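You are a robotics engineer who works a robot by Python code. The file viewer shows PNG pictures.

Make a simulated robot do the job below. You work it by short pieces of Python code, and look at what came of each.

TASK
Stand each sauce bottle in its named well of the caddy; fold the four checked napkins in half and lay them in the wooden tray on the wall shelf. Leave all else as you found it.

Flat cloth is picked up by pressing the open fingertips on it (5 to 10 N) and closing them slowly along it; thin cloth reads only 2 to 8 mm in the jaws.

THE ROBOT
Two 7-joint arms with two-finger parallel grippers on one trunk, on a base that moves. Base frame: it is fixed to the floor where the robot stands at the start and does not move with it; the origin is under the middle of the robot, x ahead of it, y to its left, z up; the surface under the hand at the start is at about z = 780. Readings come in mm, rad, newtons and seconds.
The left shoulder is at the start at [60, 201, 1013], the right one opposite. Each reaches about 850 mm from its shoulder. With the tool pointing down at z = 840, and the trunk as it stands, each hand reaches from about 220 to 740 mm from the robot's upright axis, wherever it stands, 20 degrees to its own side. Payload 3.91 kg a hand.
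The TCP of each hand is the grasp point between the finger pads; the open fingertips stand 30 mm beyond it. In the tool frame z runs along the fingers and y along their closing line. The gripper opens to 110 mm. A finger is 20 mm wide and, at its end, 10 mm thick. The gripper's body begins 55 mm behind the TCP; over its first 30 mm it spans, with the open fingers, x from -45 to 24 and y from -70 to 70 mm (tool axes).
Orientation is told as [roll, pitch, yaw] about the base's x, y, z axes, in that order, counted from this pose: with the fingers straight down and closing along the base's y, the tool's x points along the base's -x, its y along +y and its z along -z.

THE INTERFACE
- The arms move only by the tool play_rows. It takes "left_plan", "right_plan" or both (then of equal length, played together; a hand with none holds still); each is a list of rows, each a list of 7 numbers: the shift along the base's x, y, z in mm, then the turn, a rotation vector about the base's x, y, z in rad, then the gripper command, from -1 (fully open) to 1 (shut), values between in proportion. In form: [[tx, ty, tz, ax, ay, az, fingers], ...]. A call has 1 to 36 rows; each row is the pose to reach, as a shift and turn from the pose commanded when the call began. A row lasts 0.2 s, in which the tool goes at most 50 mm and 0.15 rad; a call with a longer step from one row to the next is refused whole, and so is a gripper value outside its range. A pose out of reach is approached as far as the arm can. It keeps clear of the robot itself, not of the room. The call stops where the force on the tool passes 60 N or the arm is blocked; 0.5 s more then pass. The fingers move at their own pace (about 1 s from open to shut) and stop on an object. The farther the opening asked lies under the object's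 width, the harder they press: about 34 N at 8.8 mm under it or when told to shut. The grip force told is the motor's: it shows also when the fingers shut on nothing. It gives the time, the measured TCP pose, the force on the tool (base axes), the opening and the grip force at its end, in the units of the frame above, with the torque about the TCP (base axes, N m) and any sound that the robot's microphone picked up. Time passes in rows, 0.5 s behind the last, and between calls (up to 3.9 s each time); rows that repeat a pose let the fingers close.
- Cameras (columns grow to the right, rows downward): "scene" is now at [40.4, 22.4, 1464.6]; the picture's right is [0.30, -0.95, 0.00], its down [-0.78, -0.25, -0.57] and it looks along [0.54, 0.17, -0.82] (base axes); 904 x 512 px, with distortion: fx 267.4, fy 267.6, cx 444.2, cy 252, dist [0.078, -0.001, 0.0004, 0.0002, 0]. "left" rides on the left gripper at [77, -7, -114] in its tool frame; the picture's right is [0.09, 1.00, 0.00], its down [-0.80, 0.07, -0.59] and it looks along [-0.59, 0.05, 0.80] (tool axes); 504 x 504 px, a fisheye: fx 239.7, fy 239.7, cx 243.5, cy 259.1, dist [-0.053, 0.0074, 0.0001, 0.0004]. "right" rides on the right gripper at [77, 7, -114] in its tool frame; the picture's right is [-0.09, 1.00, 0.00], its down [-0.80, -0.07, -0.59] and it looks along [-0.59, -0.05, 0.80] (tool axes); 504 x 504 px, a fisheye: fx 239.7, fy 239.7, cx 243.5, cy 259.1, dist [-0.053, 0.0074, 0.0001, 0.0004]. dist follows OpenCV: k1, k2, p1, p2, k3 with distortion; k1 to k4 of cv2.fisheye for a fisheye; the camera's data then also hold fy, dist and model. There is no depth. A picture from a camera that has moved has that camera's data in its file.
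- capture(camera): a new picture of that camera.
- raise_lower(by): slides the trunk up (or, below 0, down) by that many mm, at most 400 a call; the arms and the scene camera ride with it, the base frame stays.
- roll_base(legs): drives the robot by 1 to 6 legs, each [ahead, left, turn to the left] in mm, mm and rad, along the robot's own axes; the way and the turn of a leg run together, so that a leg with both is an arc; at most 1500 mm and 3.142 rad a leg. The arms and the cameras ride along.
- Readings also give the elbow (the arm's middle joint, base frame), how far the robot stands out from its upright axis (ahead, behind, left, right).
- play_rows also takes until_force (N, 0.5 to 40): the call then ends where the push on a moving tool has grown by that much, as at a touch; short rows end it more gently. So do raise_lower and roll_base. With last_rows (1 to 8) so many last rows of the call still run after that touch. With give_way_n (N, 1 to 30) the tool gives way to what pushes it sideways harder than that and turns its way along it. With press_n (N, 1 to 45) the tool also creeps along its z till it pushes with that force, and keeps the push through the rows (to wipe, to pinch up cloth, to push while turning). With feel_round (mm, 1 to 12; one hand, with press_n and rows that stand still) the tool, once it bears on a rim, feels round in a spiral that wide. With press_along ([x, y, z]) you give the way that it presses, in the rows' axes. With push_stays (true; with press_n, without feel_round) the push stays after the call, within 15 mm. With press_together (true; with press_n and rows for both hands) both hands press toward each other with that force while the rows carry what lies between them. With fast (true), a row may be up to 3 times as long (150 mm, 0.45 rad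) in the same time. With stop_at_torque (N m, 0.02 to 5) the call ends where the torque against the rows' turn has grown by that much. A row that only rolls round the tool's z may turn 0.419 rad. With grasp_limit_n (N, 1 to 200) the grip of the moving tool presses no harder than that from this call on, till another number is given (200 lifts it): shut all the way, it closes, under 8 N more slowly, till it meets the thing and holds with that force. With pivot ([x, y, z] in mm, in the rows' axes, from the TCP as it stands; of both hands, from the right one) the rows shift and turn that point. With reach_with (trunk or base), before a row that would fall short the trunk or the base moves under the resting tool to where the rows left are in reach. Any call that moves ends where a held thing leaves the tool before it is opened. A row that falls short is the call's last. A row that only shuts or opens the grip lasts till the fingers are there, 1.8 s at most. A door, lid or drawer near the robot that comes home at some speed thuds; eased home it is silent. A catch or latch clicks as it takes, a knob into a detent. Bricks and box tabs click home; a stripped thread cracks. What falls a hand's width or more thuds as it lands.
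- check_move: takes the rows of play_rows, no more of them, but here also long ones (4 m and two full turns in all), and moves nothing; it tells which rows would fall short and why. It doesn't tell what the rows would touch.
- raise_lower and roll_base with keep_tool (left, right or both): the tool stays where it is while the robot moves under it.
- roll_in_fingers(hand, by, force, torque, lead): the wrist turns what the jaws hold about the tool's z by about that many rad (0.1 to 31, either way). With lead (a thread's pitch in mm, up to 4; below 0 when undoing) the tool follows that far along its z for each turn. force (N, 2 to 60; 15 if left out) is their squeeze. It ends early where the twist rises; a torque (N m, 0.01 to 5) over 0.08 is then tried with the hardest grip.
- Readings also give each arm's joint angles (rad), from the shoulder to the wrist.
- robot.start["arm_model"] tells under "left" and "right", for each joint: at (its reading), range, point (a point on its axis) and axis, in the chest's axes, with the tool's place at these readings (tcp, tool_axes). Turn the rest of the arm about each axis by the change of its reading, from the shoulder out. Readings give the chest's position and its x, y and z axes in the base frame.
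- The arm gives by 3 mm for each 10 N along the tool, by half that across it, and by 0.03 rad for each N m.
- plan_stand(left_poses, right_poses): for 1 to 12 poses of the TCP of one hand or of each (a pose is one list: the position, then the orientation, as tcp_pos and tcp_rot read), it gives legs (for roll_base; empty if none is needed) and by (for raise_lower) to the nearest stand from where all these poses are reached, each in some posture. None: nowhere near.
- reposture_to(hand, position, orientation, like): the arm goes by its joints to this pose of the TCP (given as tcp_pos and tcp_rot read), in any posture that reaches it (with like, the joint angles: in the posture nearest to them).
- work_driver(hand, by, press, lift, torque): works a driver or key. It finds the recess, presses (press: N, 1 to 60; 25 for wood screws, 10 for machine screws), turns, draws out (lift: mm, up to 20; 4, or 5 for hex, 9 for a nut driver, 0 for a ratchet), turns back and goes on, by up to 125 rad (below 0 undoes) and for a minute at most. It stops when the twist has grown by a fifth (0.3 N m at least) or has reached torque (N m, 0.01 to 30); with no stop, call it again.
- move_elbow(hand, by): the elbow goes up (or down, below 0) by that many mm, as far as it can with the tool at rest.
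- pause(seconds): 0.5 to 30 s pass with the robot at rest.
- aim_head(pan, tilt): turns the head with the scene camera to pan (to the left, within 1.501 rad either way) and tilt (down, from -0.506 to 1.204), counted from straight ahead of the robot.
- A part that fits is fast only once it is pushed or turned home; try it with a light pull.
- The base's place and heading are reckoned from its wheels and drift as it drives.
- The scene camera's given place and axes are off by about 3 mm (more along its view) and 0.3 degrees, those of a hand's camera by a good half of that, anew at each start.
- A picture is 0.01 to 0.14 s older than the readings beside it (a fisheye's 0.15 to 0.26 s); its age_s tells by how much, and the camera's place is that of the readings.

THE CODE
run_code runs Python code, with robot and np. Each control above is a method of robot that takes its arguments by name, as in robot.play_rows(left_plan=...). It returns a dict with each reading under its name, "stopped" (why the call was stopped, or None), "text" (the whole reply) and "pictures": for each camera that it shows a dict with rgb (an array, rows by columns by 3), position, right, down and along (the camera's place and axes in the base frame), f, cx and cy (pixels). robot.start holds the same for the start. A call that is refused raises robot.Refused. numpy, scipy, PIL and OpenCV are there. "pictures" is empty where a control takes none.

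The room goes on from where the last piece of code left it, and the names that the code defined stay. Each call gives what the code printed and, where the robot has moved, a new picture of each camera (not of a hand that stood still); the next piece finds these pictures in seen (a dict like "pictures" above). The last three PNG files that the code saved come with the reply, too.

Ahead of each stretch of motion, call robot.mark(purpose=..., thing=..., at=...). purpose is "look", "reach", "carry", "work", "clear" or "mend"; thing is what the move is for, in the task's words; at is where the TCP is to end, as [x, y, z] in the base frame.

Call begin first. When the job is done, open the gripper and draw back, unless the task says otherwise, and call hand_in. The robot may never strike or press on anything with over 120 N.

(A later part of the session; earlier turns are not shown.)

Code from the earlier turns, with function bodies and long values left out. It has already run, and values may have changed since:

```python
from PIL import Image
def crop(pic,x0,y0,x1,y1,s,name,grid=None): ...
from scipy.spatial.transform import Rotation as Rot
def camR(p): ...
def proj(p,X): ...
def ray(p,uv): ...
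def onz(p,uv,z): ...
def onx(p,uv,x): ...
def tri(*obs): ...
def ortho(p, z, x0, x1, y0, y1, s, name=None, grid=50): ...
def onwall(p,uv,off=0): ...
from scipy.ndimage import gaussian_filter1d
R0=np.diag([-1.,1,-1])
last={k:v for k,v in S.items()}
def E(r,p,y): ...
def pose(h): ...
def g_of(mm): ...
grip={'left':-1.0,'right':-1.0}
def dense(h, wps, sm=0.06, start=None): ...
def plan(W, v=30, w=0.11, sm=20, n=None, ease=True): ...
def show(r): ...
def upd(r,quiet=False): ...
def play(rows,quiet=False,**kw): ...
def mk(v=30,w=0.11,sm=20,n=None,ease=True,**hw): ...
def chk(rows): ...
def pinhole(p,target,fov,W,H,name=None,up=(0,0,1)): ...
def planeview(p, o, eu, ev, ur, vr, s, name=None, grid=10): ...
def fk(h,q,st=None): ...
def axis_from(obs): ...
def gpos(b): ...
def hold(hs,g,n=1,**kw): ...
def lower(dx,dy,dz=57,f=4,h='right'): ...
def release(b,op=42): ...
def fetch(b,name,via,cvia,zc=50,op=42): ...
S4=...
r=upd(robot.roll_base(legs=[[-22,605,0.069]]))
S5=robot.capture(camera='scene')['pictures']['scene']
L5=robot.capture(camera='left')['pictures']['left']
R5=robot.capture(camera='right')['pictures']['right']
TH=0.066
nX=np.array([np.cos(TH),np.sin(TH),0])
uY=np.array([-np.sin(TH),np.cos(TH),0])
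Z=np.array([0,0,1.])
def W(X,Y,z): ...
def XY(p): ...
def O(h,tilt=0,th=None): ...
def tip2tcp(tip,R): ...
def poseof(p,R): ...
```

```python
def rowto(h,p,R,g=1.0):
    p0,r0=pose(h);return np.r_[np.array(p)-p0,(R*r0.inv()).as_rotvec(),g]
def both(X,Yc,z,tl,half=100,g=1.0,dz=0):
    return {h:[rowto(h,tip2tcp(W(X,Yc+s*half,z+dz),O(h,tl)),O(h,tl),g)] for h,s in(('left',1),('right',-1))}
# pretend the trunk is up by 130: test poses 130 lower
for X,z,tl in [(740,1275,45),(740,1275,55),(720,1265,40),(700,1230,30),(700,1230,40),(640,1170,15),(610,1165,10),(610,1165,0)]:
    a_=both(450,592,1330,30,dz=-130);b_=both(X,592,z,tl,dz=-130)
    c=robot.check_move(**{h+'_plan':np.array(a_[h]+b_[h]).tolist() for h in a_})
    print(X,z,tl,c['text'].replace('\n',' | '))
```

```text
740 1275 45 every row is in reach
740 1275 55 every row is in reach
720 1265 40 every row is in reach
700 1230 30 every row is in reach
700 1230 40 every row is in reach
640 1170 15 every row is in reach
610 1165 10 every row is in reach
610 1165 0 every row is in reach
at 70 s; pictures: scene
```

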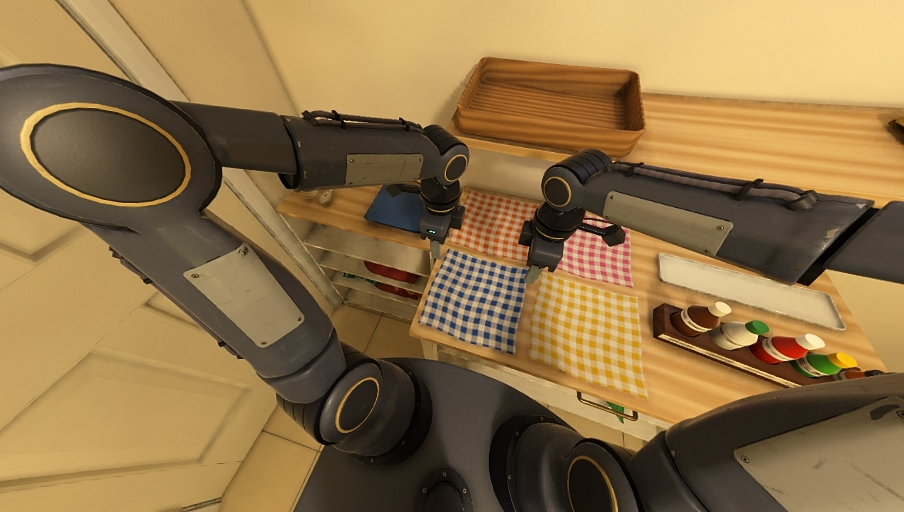

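```python
HS=('left','right')
def pinch(op=52,f=7,still=7,step=5):
    gs=[grip['left']]*still+[g_of(x) for x in np.arange(op-step,3,-step)]+[1.0,1.0]
    return play({h:[[0,0,0,0,0,0,g] for g in gs] for h in HS},press_n=f)
def caps():
    return [robot.capture(camera=c)['pictures'][c] for c in('scene','left','right')]
robot.mark(purpose='reach',thing='blue checked napkin',at=[334,756,811])
r=play(mk(v=35,left=[([334,756,817],O('left',th=0.061),None)],right=[([346,557,817],O('right',th=0.061),None)]))
S6,L6,R6=caps()
Image.fromarray(np.hstack([L6['rgb'],R6['rgb']])).save('a.png')
robot.mark(purpose='work',thing='blue checked napkin (pinch up its middle line)',at=[334,756,811])
r=pinch()
```

```text
t=72.0 stopped=None
 left p=[334.0, 755.7, 817.1] rpy=[0.0, 0.2, -86.3] F=[0.1, 0.1, 0.0] M=[-0.02, 0.01, 0.01] gap=52.8 gf=0.0 elbow=[202.0, 876.0, 1280.0]
 right p=[345.5, 557.3, 817.4] rpy=[0.2, 0.2, 93.6] F=[0.3, 0.0, -0.1] M=[0.0, 0.04, 0.01] gap=51.8 gf=0.1 elbow=[269.0, 360.0, 1253.0]
  | left joints allow a turn about the tool's z of: [2.618, -5.411]
  | right joints allow a turn about the tool's z of: [5.061, -2.793]
  | stops so far: 1
t=83.2 stopped=None
 left p=[334.0, 755.8, 811.3] rpy=[0.3, 0.2, -86.7] F=[-0.2, 0.7, 7.7] M=[0.06, 0.03, 0.0] gap=2.4 gf=5.0 elbow=[207.0, 874.0, 1277.0]
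 right p=[345.1, 557.6, 811.3] rpy=[0.1, 0.3, 93.6] F=[-0.9, -0.2, 7.1] M=[-0.03, 0.05, 0.0] gap=1.8 gf=34.5 elbow=[272.0, 364.0, 1250.0]
  | left joints allow a turn about the tool's z of: [2.618, -5.411]
  | right joints allow a turn about the tool's z of: [5.061, -2.793]
  | stops so far: 1
at 83 s; pictures: scene, right, left, a.png
```

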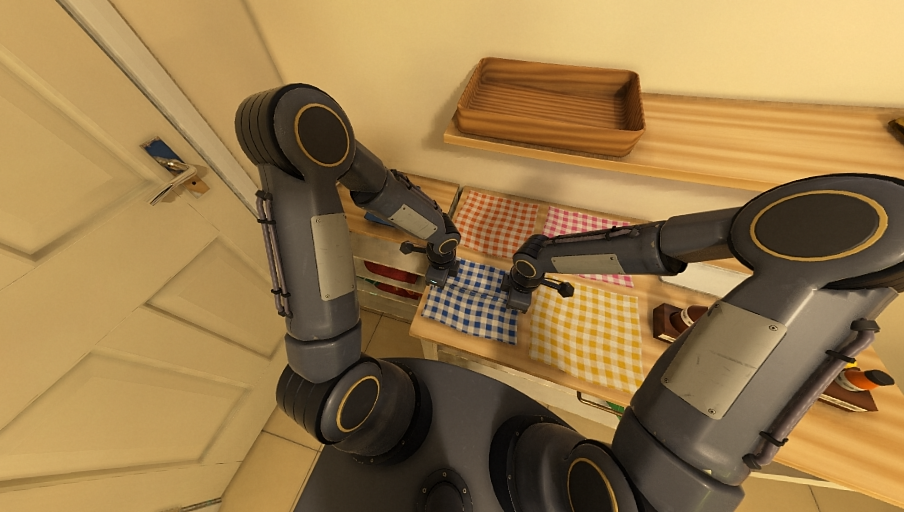

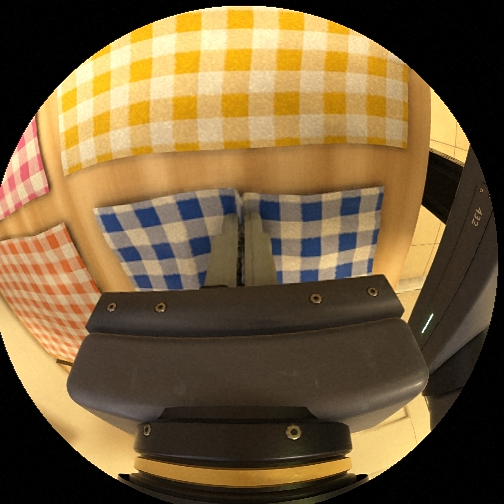

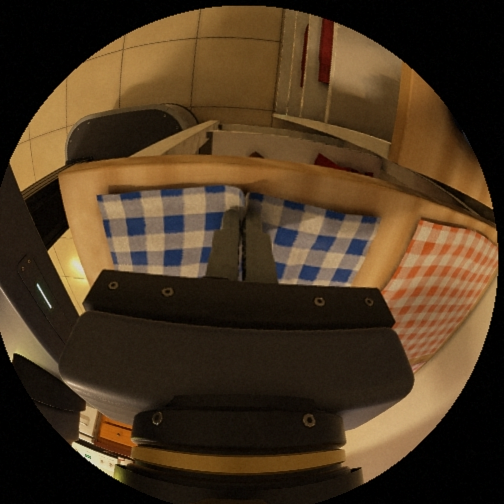

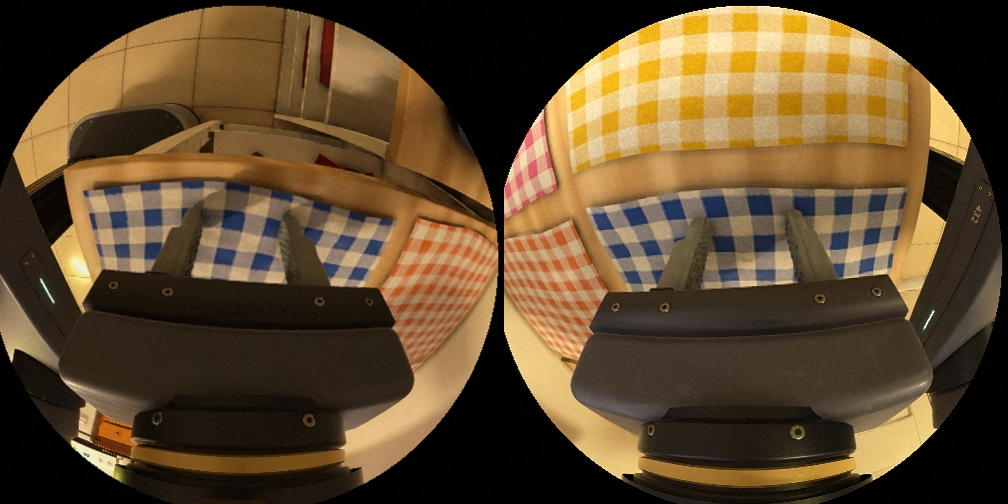

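```python
S7,L7,R7=caps()
robot.mark(purpose='work',thing='blue checked napkin (lift it by the fold, so it folds in half)',at=[334,756,941])
r=upd(robot.raise_lower(by=130))
print(r['trunk travel left (down, up)'])
S8,L8,R8=caps()
Image.fromarray(np.hstack([L8['rgb'],R8['rgb']])).resize((1512,756),Image.BICUBIC).save('a.png')
crop(S8,390,220,570,370,6,'b.png')
```

```text
t=85.4 stopped=None
 left p=[333.5, 756.3, 938.5] rpy=[0.2, 0.0, -86.6] F=[0.1, -0.1, -0.1] M=[-0.03, 0.03, 0.02] gap=2.4 gf=3.9 elbow=[208.0, 874.0, 1406.0]
 right p=[346.2, 557.4, 938.0] rpy=[0.1, 0.3, 93.5] F=[0.3, 0.1, 0.0] M=[0.01, 0.04, 0.0] gap=1.8 gf=34.5 elbow=[274.0, 364.0, 1378.0]
  | stops so far: 1
[-588.0, 2.0]
at 85 s; pictures: scene, right, left, a.png, b.png
```

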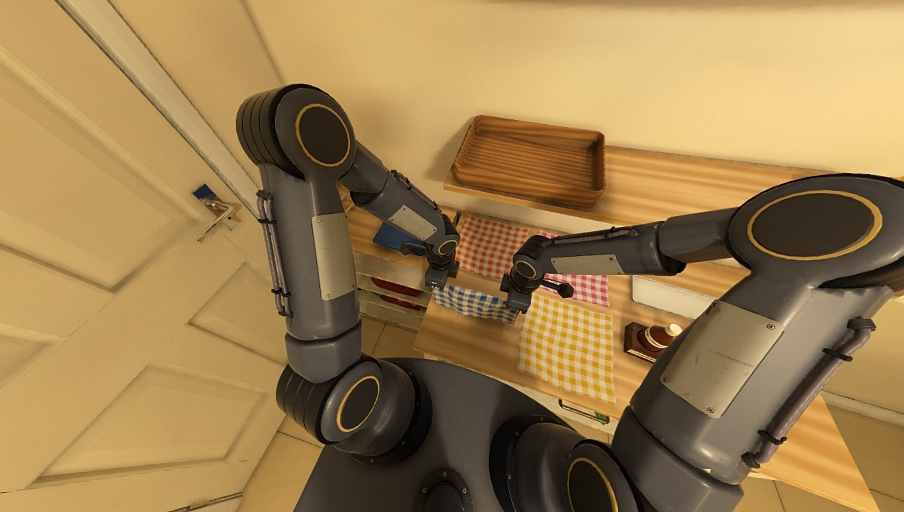

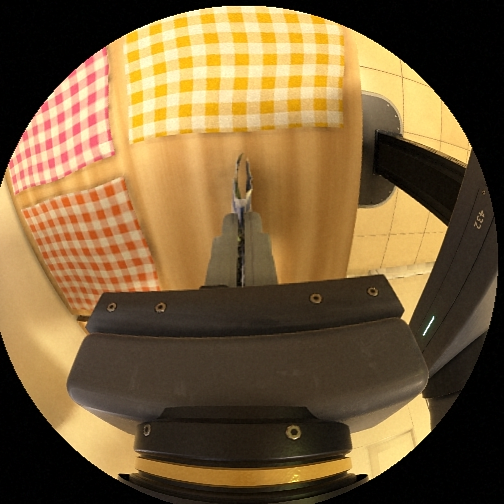

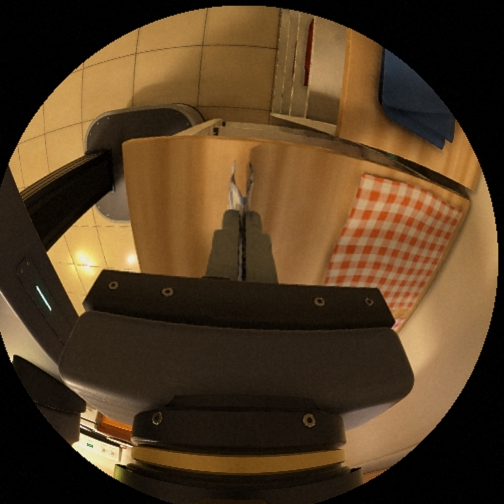

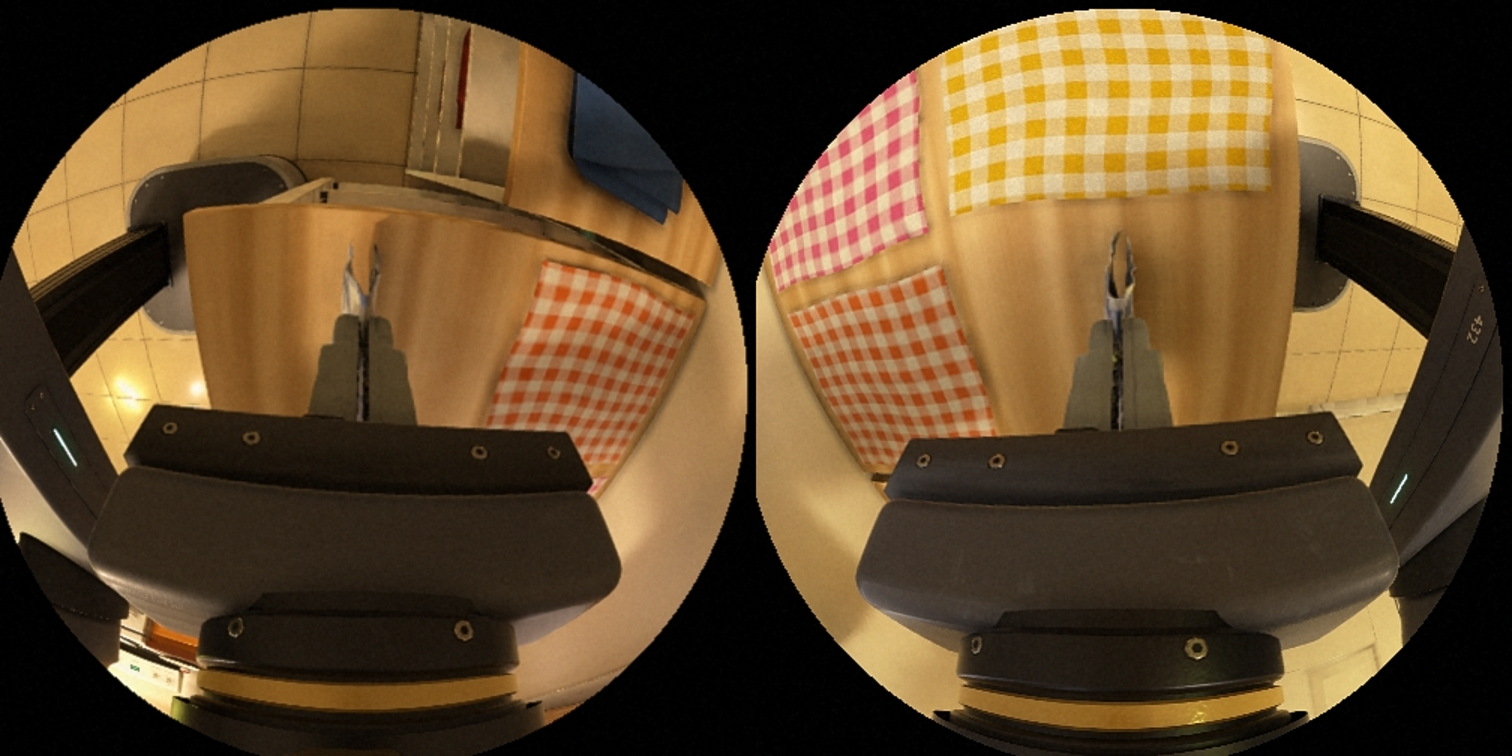

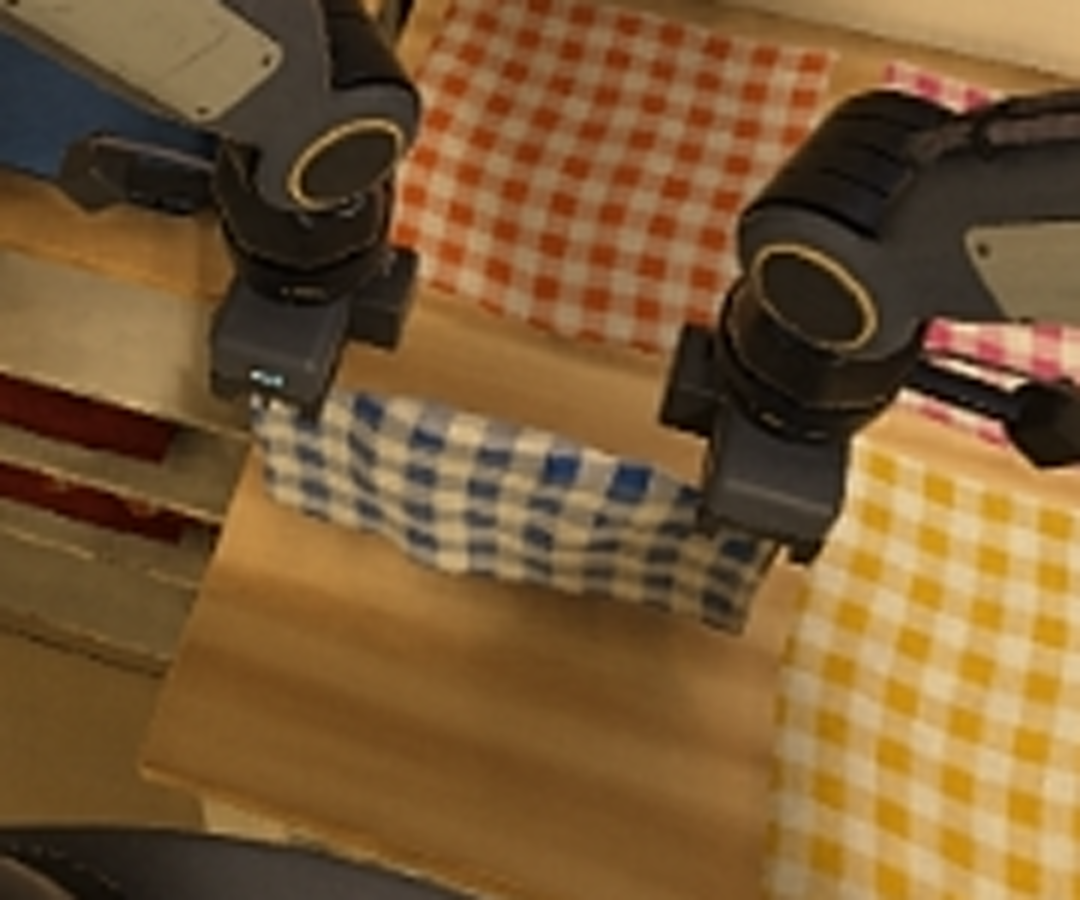

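```python
def tv(p,z,Xr,Yr,s,name=None,grid=20):
    return planeview(p,[0,0,z],-uY,nX,(-Yr[1],-Yr[0]),Xr,s,name,grid)
A=np.hstack([tv(S5,1197,(510,800),(400,790),1.9),tv(S8,1197,(510,800),(400,790),1.9)])
B=np.hstack([tv(S5,1146,(510,800),(400,790),1.9),tv(S8,1146,(510,800),(400,790),1.9)])
Image.fromarray(np.vstack([A,B])).save('a.png')
print(XY(last['left_tcp_pos']),XY(last['right_tcp_pos']))
planeview(S8,W(383,0,0),-uY,Z,(-800,-460),(760,960),4,'b.png',20)
Yl=XY(last['left_tcp_pos'])[1];Yr=XY(last['right_tcp_pos'])[1]
Image.fromarray(np.hstack([planeview(L8,W(0,Yl+25,0),nX,Z,(340,430),(770,950),5,None,10),planeview(R8,W(0,Yr-25,0),nX,Z,(340,430),(770,950),5,None,10)])).save('c.png')
```

```text
[382.7 732.7] [382.2 533.4]
at 85 s; pictures: a.png, b.png, c.png
```

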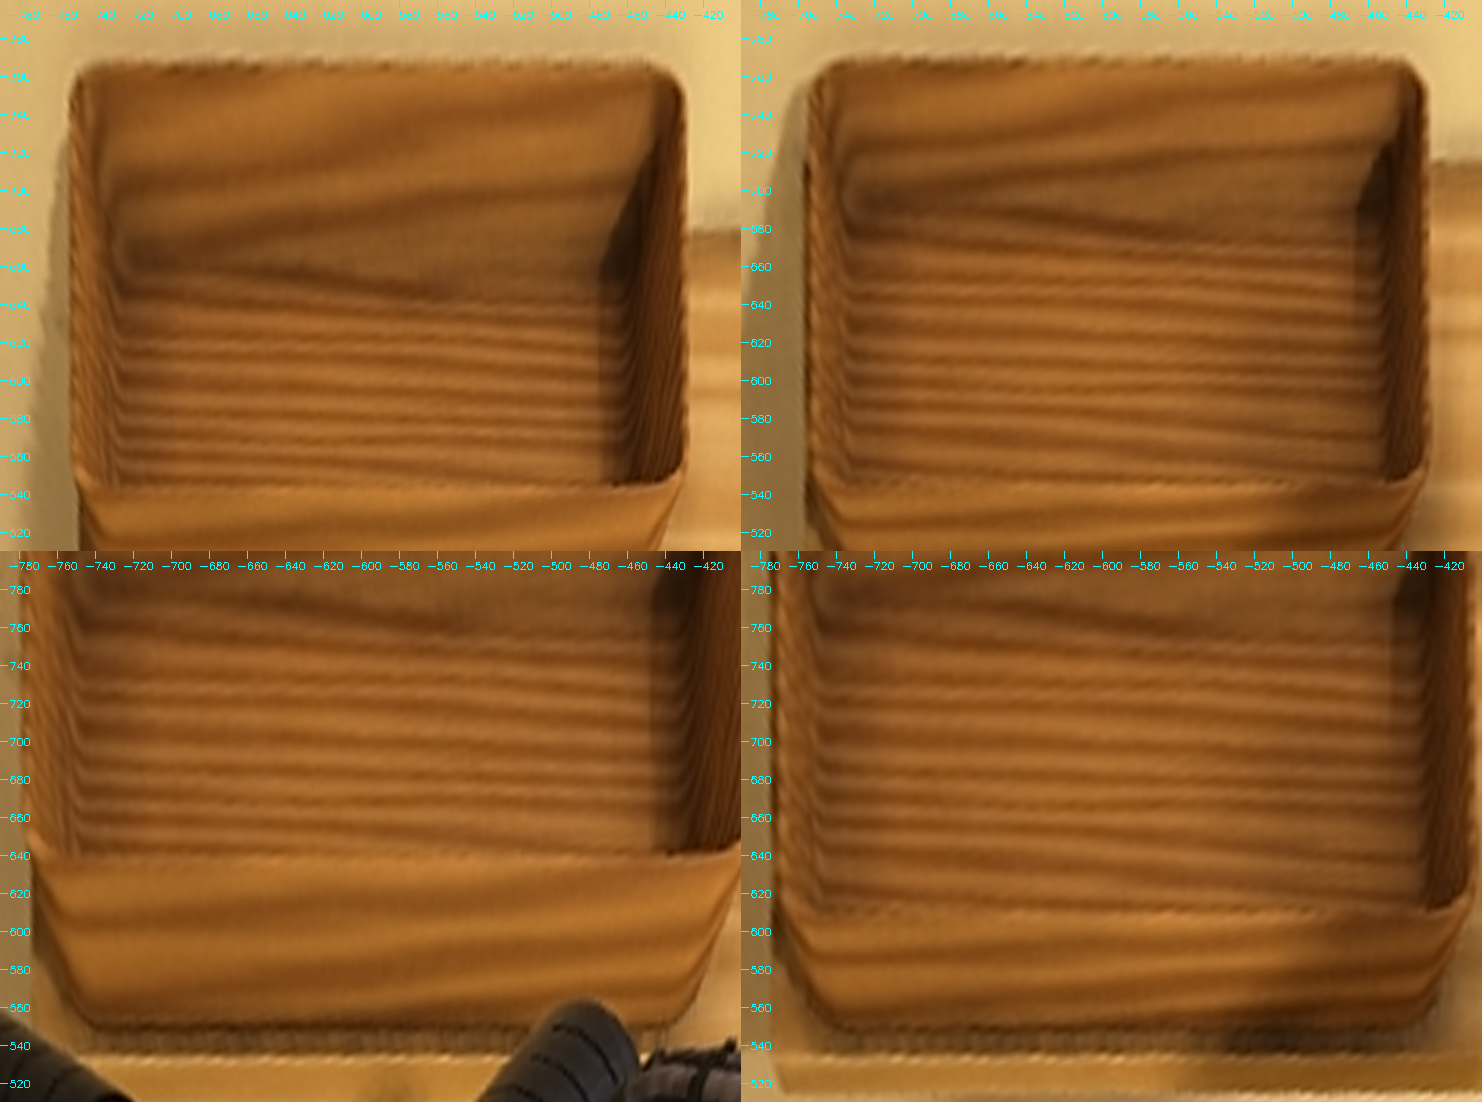

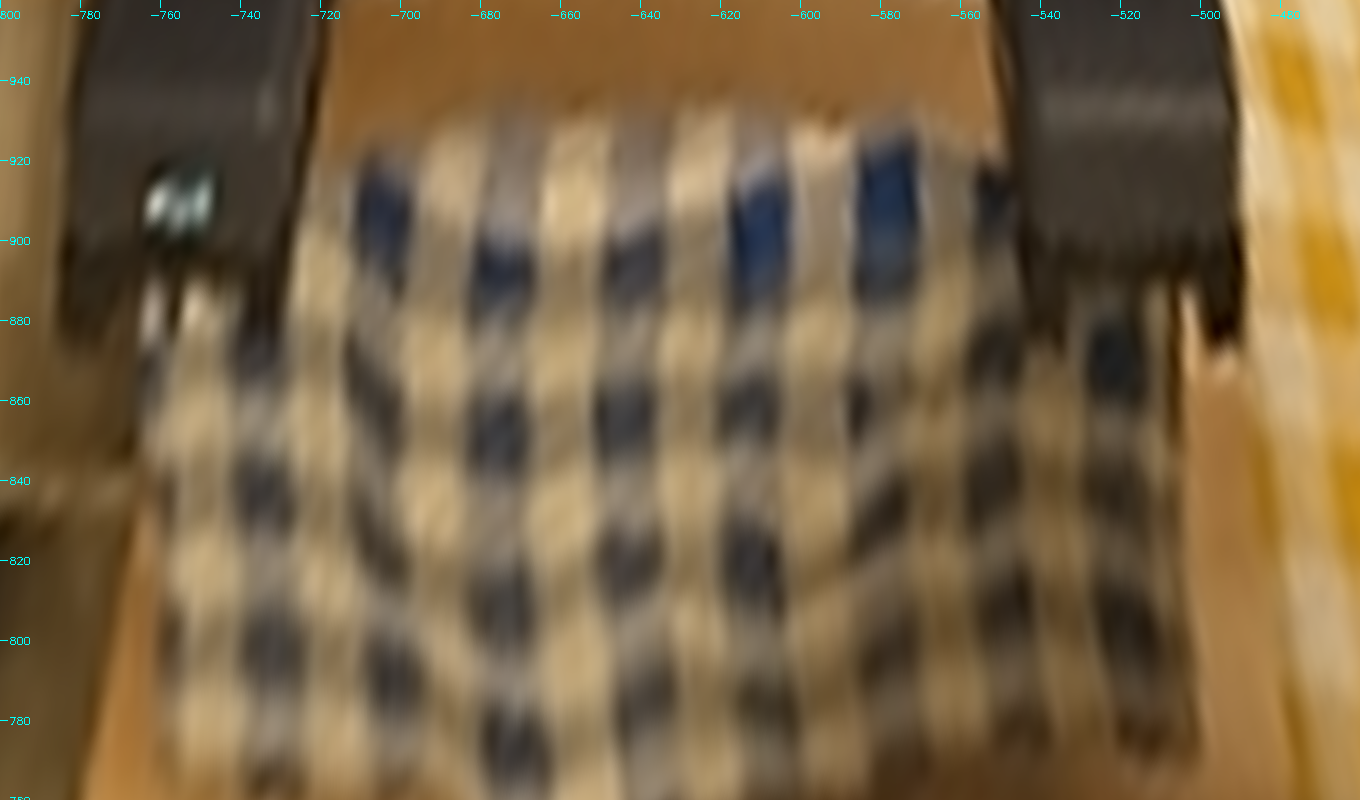

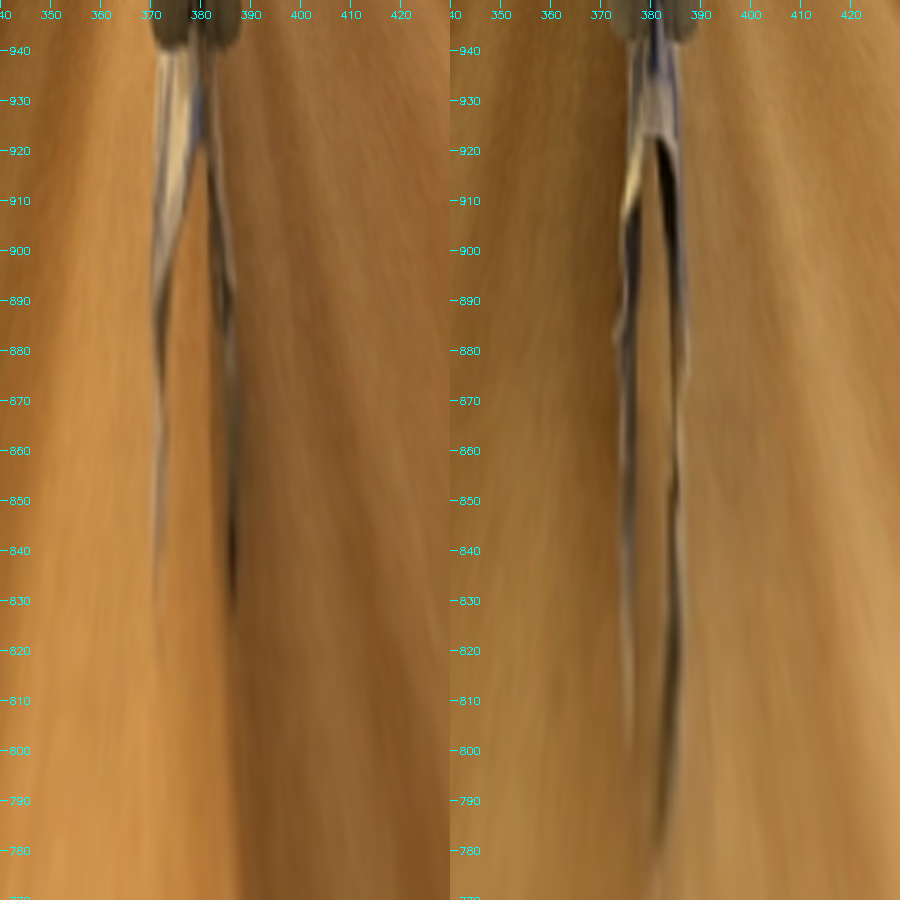

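```python
crop(S8,300,0,904,130,2.4,'a.png',50)
def onX(p,uv,X):
    r=ray(p,uv);t=(X-p['position']@nX)/(r@nX);q=p['position']+r*t[:,None];return np.c_[q@nX,q@uY,q[:,2]]
uv=[[450,0],[520,0],[600,0],[700,3],[800,5],[900,2]]
print(onX(S8,uv,805));print(onX(S8,uv,540));print(S8['position'])
```

```text
[[ 805.   842.4 1400.9]
 [ 805.   693.9 1409.8]
 [ 805.   544.8 1415.4]
 [ 805.   382.8 1413.9]
 [ 805.   245.9 1410.8]
 [ 805.   134.9 1411.8]]
[[ 540.   764.5 1468.4]
 [ 540.   667.4 1474.2]
 [ 540.   570.1 1477.9]
 [ 540.   464.3 1476.9]
 [ 540.   374.9 1474.9]
 [ 540.   302.4 1475.5]]
[   0.5  619.1 1595.4]
at 85 s; pictures: a.png
```

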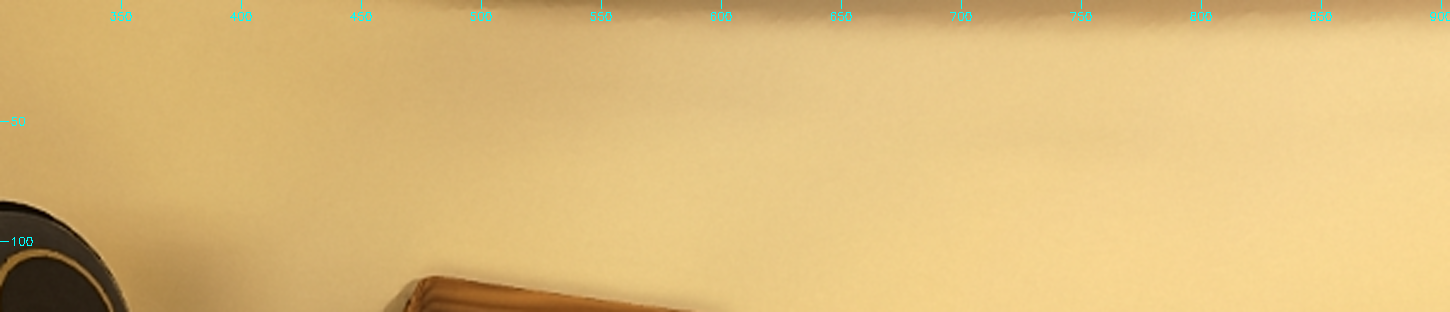

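```python
robot.mark(purpose='look',thing='headroom over the wooden tray',at=last['left_tcp_pos'])
r=upd(robot.aim_head(pan=0.0,tilt=0.55))
S9=robot.capture(camera='scene')['pictures']['scene']
print(S9['position'])
crop(S9,250,0,750,300,3,'a.png',20)
```

```text
t=86.7 stopped=None
 left p=[333.6, 756.1, 939.5] rpy=[0.2, 0.0, -86.6] F=[0.0, -0.1, -0.1] M=[0.0, 0.01, 0.01] gap=2.4 gf=4.3 elbow=[207.0, 874.0, 1406.0]
 right p=[346.1, 557.4, 938.3] rpy=[0.1, 0.3, 93.6] F=[0.4, 0.1, -0.1] M=[-0.01, 0.04, 0.0] gap=1.8 gf=34.2 elbow=[274.0, 364.0, 1378.0]
  | stops so far: 1
[  23.1  598.7 1629.3]
at 87 s; pictures: scene, a.png
```

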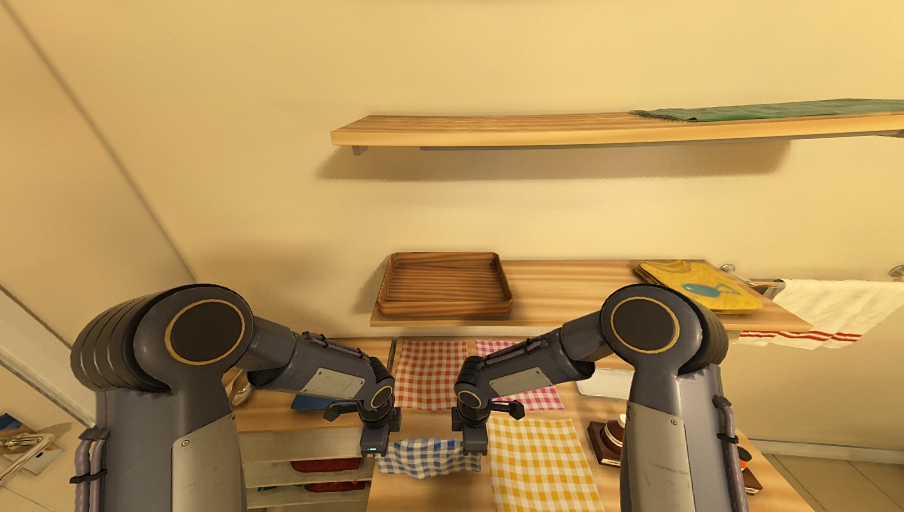

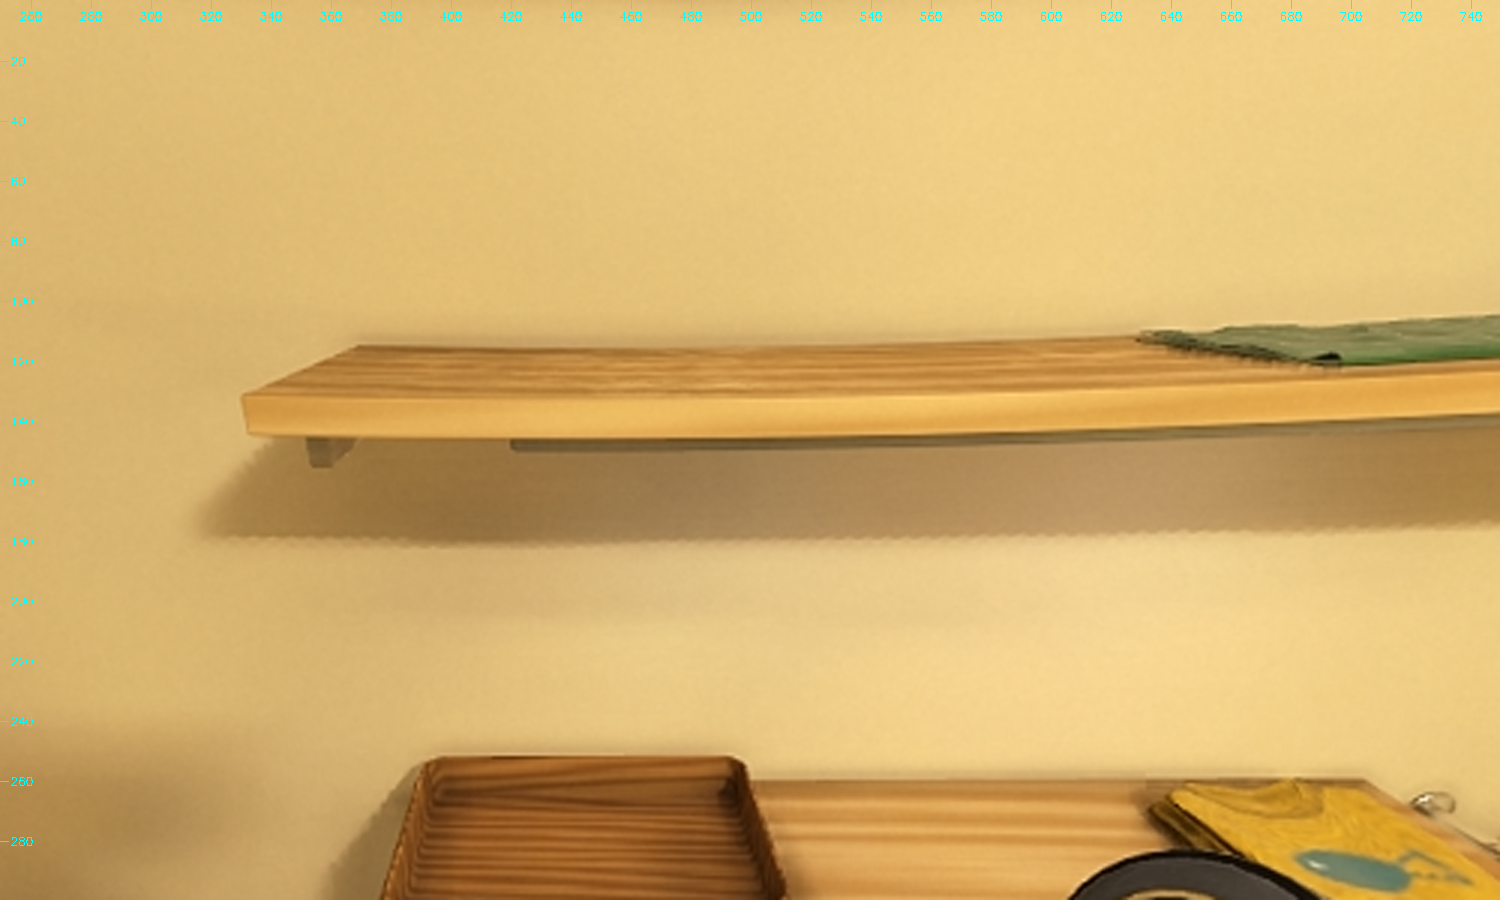

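```python
b_=onX(S9,[[369,114.5],[480,115.3],[600,111.5]],805);print('upper back',b_)
zt=b_[:,2].mean()
q=onz(S9,[[330.5,130.5],[480,132],[600,129]],zt);print('upper front',np.c_[q@nX,q@uY,q[:,2]])
Xf=(q@nX).mean()
print('front lower edge',onX(S9,[[332,144],[480,145.5],[600,143]],Xf))
print('strip',onX(S9,[[420,149.5],[480,149.5]],Xf+25),onX(S9,[[420,149.5],[480,149.5]],Xf+60))
print('bracket',onX(S9,[[353,155],[360,155]],Xf+30),onX(S9,[[353,155],[360,155]],Xf+60))
print('lower shelf back',onX(S9,[[550,259.5],[620,259.5]],805))
```

```text
upper back [[ 805.   774.7 1564.3]
 [ 805.   504.6 1563.7]
 [ 805.   219.5 1565.2]]
upper front [[ 536.7  774.2 1564.4]
 [ 534.4  536.  1564.4]
 [ 536.8  347.4 1564.4]]
front lower edge [[ 535.9  776.3 1544.8]
 [ 535.9  534.2 1544.1]
 [ 535.9  341.1 1544.1]]
strip [[ 560.9  635.8 1533.4]
 [ 560.9  530.5 1533.2]] [[ 595.9  638.6 1526.6]
 [ 595.9  525.9 1526.4]]
bracket [[ 565.9  755.4 1522.1]
 [ 565.9  743.2 1522.3]] [[ 595.9  765.  1515.7]
 [ 595.9  751.9 1515.9]]
lower shelf back [[ 805.   244.3 1141.9]
 [ 805.    24.7 1141.9]]
at 87 s; pictures: none, as the robot has not moved
```

```python
def tips_now():
    o={}
    for h in HS:
        p,r_=pose(h);o[h]=p+30*(r_.as_matrix()@R0)[:,2]
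    return o
def two(wps,half=None,**kw):
    # wps: (X,Yc,z,tilt[,grip]) of the middle between the fingertips of both hands
    t=tips_now();half=half or np.linalg.norm(t['left']-t['right'])/2
    d={h:[(tip2tcp(W(w[0],w[1]+s*half,w[2]),O(h,w[3])),O(h,w[3]),(w[4] if len(w)>4 else None)) for w in wps] for h,s in(('left',1),('right',-1))}
    return mk(**kw,**d)
def audit(rows,h='left'):
    p0,r0=pose(h)
    for rw in rows[h]:
        Rt=(Rot.from_rotvec(rw[3:6])*r0).as_matrix()@R0;p=p0+rw[:3];tip=p+30*Rt[:,2];wr=p-205*Rt[:,2]
        cs=[p-55*Rt[:,2]+s*70*Rt[:,1] for s in(1,-1)];c=min(cs,key=lambda a:a@nX)
        print('tip X%.0f z%.0f | wrist X%.0f z%.0f | near corner X%.0f z%.0f'%(tip@nX,tip[2],wr@nX,wr[2],c@nX,c[2]))
YT=592
rows=two([(400,625,1100,12),(425,605,1270,42),(490,YT,1328,60),(690,YT,1322,62),(732,YT,1278,53)],v=34,sm=18)
print(len(rows['left']));audit(rows)
c=chk(rows)
```

```text
23
tip X384 z918 | wrist X381 z1153 | near corner X313 z1002
tip X386 z944 | wrist X377 z1178 | near corner X313 z1026
tip X389 z977 | wrist X371 z1212 | near corner X313 z1057
tip X392 z1011 | wrist X365 z1244 | near corner X313 z1088
tip X395 z1045 | wrist X360 z1277 | near corner X313 z1118
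tip X398 z1079 | wrist X354 z1309 | near corner X313 z1149
tip X402 z1113 | wrist X343 z1340 | near corner X313 z1177
tip X407 z1147 | wrist X325 z1367 | near corner X312 z1202
tip X413 z1182 | wrist X307 z1392 | near corner X312 z1227
tip X418 z1217 | wrist X290 z1415 | near corner X313 z1251
tip X424 z1252 | wrist X276 z1435 | near corner X316 z1274
tip X438 z1280 | wrist X271 z1445 | near corner X328 z1290
tip X460 z1301 | wrist X276 z1447 | near corner X350 z1299
tip X483 z1319 | wrist X285 z1446 | near corner X374 z1306
tip X513 z1327 | wrist X309 z1444 | near corner X404 z1309
tip X546 z1326 | wrist X342 z1442 | near corner X438 z1307
tip X580 z1325 | wrist X375 z1440 | near corner X472 z1305
tip X614 z1324 | wrist X408 z1437 | near corner X506 z1304
tip X648 z1323 | wrist X442 z1435 | near corner X540 z1302
tip X681 z1319 | wrist X475 z1432 | near corner X573 z1299
tip X708 z1302 | wrist X509 z1427 | near corner X599 z1288
tip X726 z1284 | wrist X536 z1421 | near corner X616 z1277
tip X732 z1278 | wrist X544 z1419 | near corner X622 z1273
every row is in reach
at 87 s; pictures: scene
```

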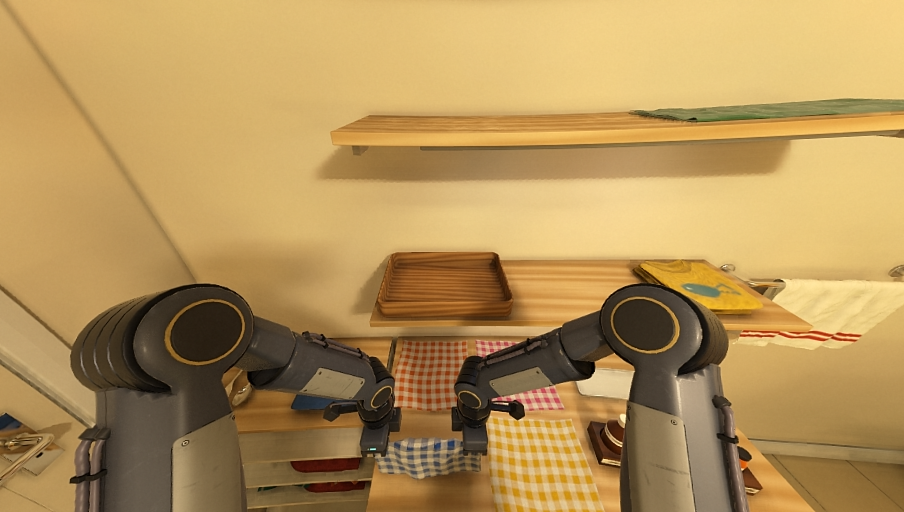

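```python
robot.mark(purpose='carry',thing='blue checked napkin',at=tip2tcp(W(622,YT+100,1160),O('left',16)).tolist())
r=play(rows)
print(last['left_joint angles'],last['right_joint angles'],last['trunk travel left (down, up)'])
def sideviews(name,Xr=(540,800),zr=(1120,1340),s=2.8):
    Sx,Lx,Rx=caps();t=tips_now()
    Image.fromarray(np.hstack([planeview(Lx,W(0,t['left']@uY+25,0),nX,Z,Xr,zr,s,None,20),planeview(Rx,W(0,t['right']@uY-25,0),nX,Z,Xr,zr,s,None,20)])).save(name)
    return Sx,Lx,Rx
Sx,Lx,Rx=sideviews('a.png');crop(Sx,350,190,550,330,6,'b.png')
```

```text
t=91.8 stopped=None
 left p=[661.4, 736.5, 1295.3] rpy=[52.7, 0.0, -86.2] F=[-3.2, 0.4, 0.7] M=[-0.07, -0.17, -0.09] gap=2.4 gf=4.7 elbow=[213.0, 858.0, 1406.0]
 right p=[673.3, 537.2, 1296.3] rpy=[-53.4, 0.0, 94.1] F=[0.4, -0.6, 0.0] M=[0.08, 0.0, 0.1] gap=2.1 gf=34.1 elbow=[250.0, 346.9, 1397.1]
  | left joints allow a turn about the tool's z of: [2.094, -4.712]
  | right joints allow a turn about the tool's z of: [4.712, -2.094]
  | stops so far: 1
[-0.218, 0.682, 0.312, 1.035, -1.051, 0.84, -0.862] [-0.129, 0.696, 0.48, 1.047, -1.169, 0.869, -0.84] [-588.0, 2.0]
at 92 s; pictures: scene, right, left, a.png, b.png
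```

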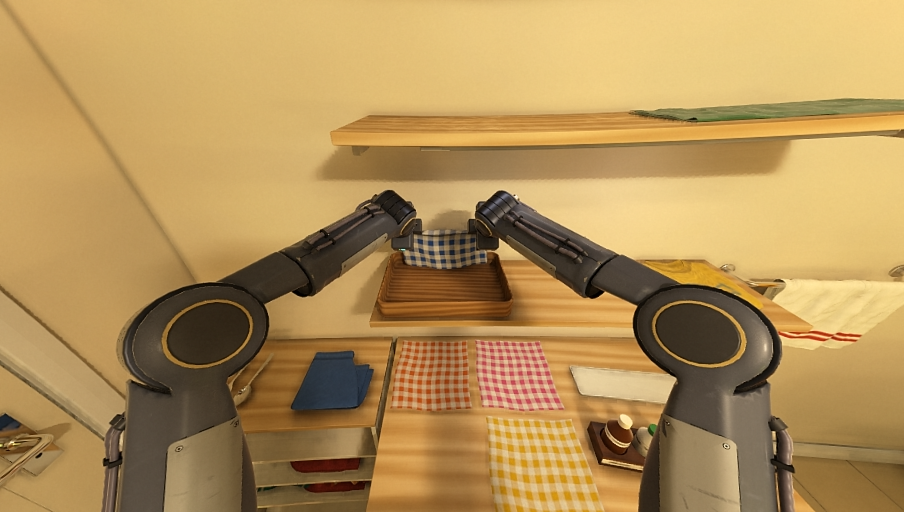

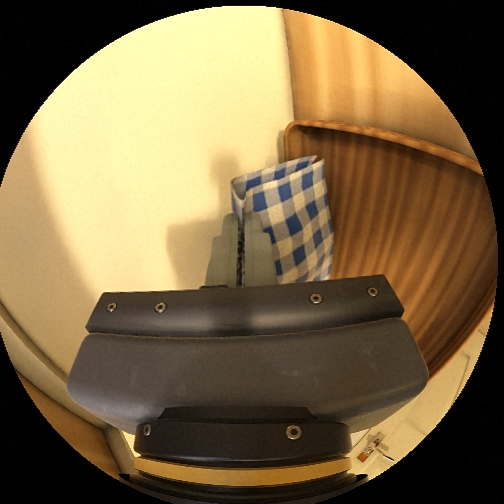

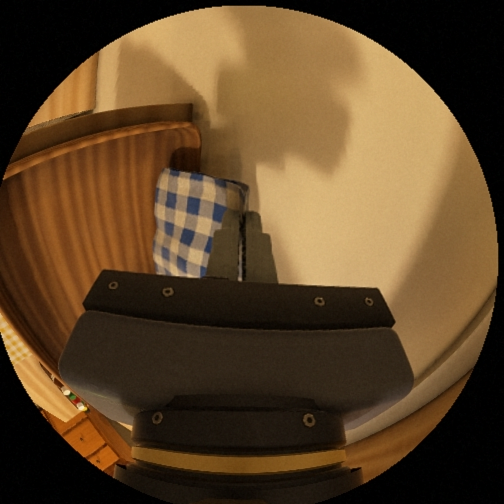

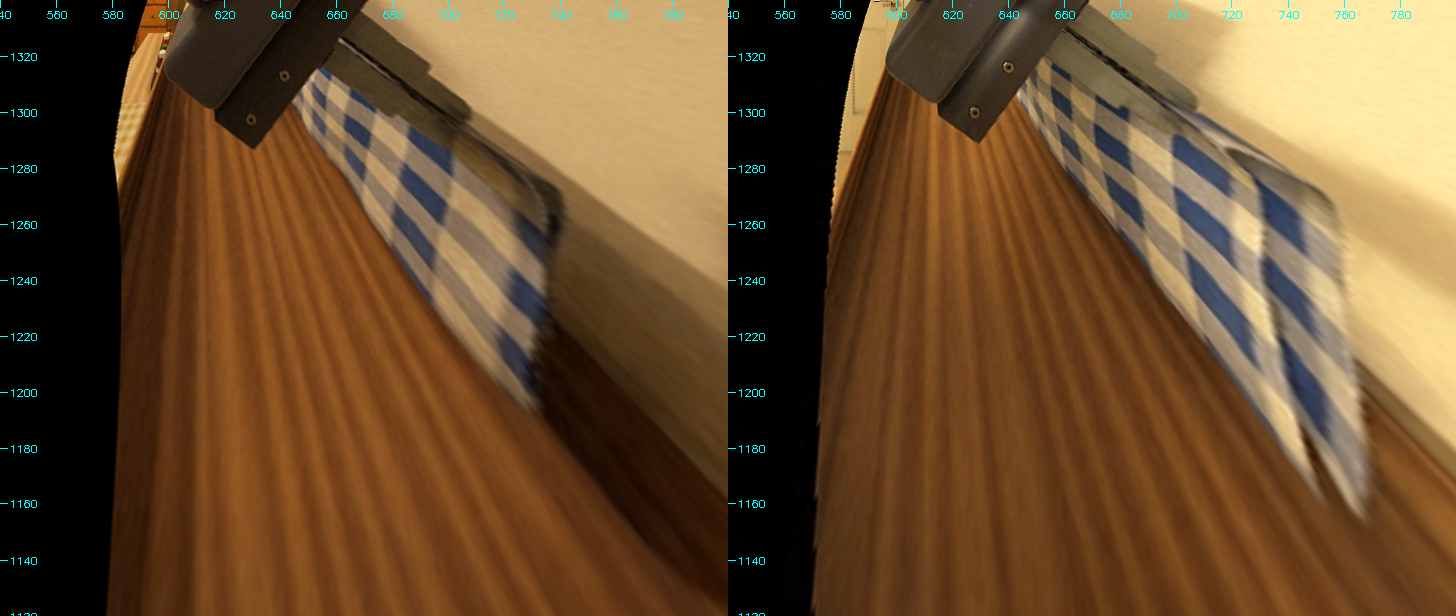

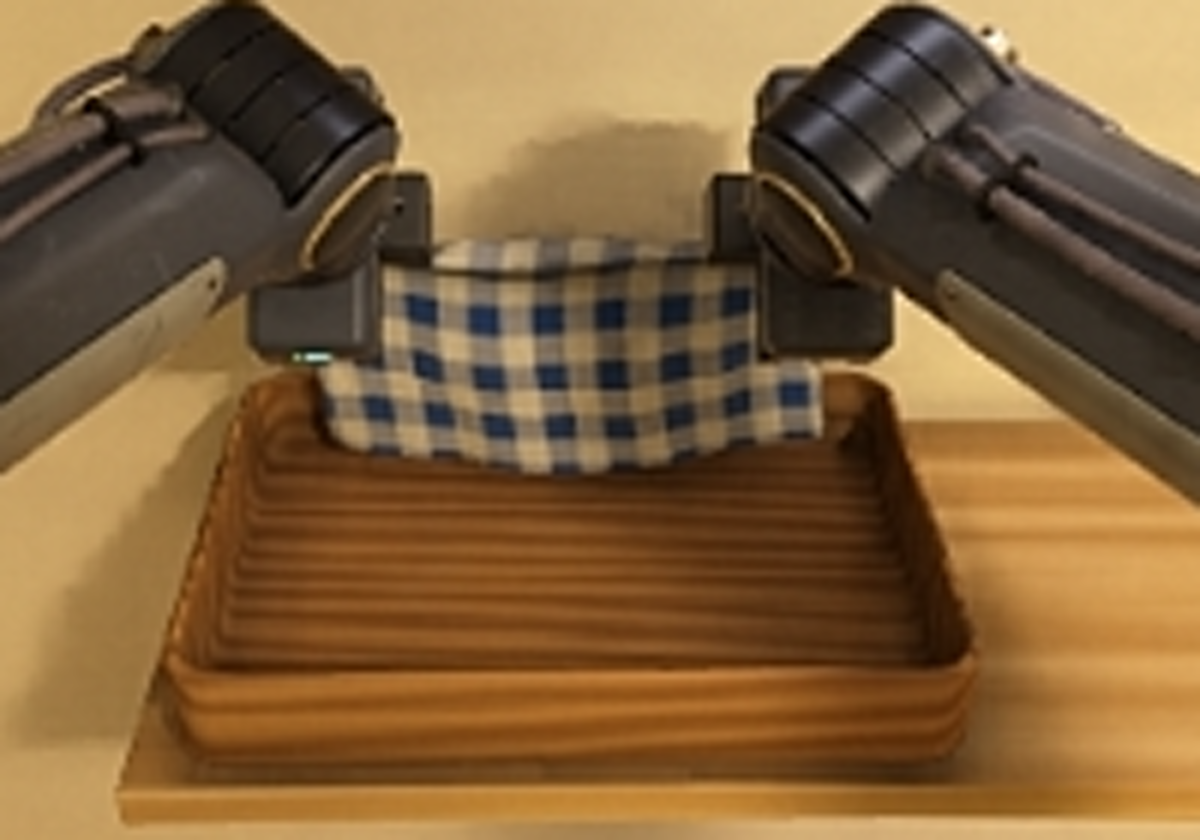

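```python
rows=two([(711,YT,1256,45),(664,YT,1204,30),(622,YT,1159,16)],v=16,sm=10)
c=chk(rows)
r=play(rows)
Sx,Lx,Rx=sideviews('a.png',zr=(1120,1260));crop(Sx,350,190,550,330,6,'b.png')
Image.fromarray(np.hstack([tv(Lx,1150,(530,790),(420,780),2),tv(Rx,1150,(530,790),(420,780),2)])).save('c.png')
```

```text
every row is in reach
t=95.2 stopped=None
 left p=[567.1, 730.7, 1188.1] rpy=[16.2, 0.1, -86.3] F=[-1.0, 0.4, 0.6] M=[-0.09, -0.13, -0.02] gap=2.4 gf=4.6 elbow=[228.0, 867.0, 1391.0]
 right p=[580.3, 532.0, 1188.0] rpy=[-15.8, -0.2, 93.7] F=[0.5, 0.0, 0.8] M=[0.01, 0.03, 0.01] gap=1.8 gf=33.5 elbow=[269.0, 344.0, 1379.0]
  | left joints allow a turn about the tool's z of: [2.094, -4.712]
  | right joints allow a turn about the tool's z of: [4.712, -2.094]
  | stops so far: 1
at 95 s; pictures: scene, right, left, a.png, b.png, c.png
```

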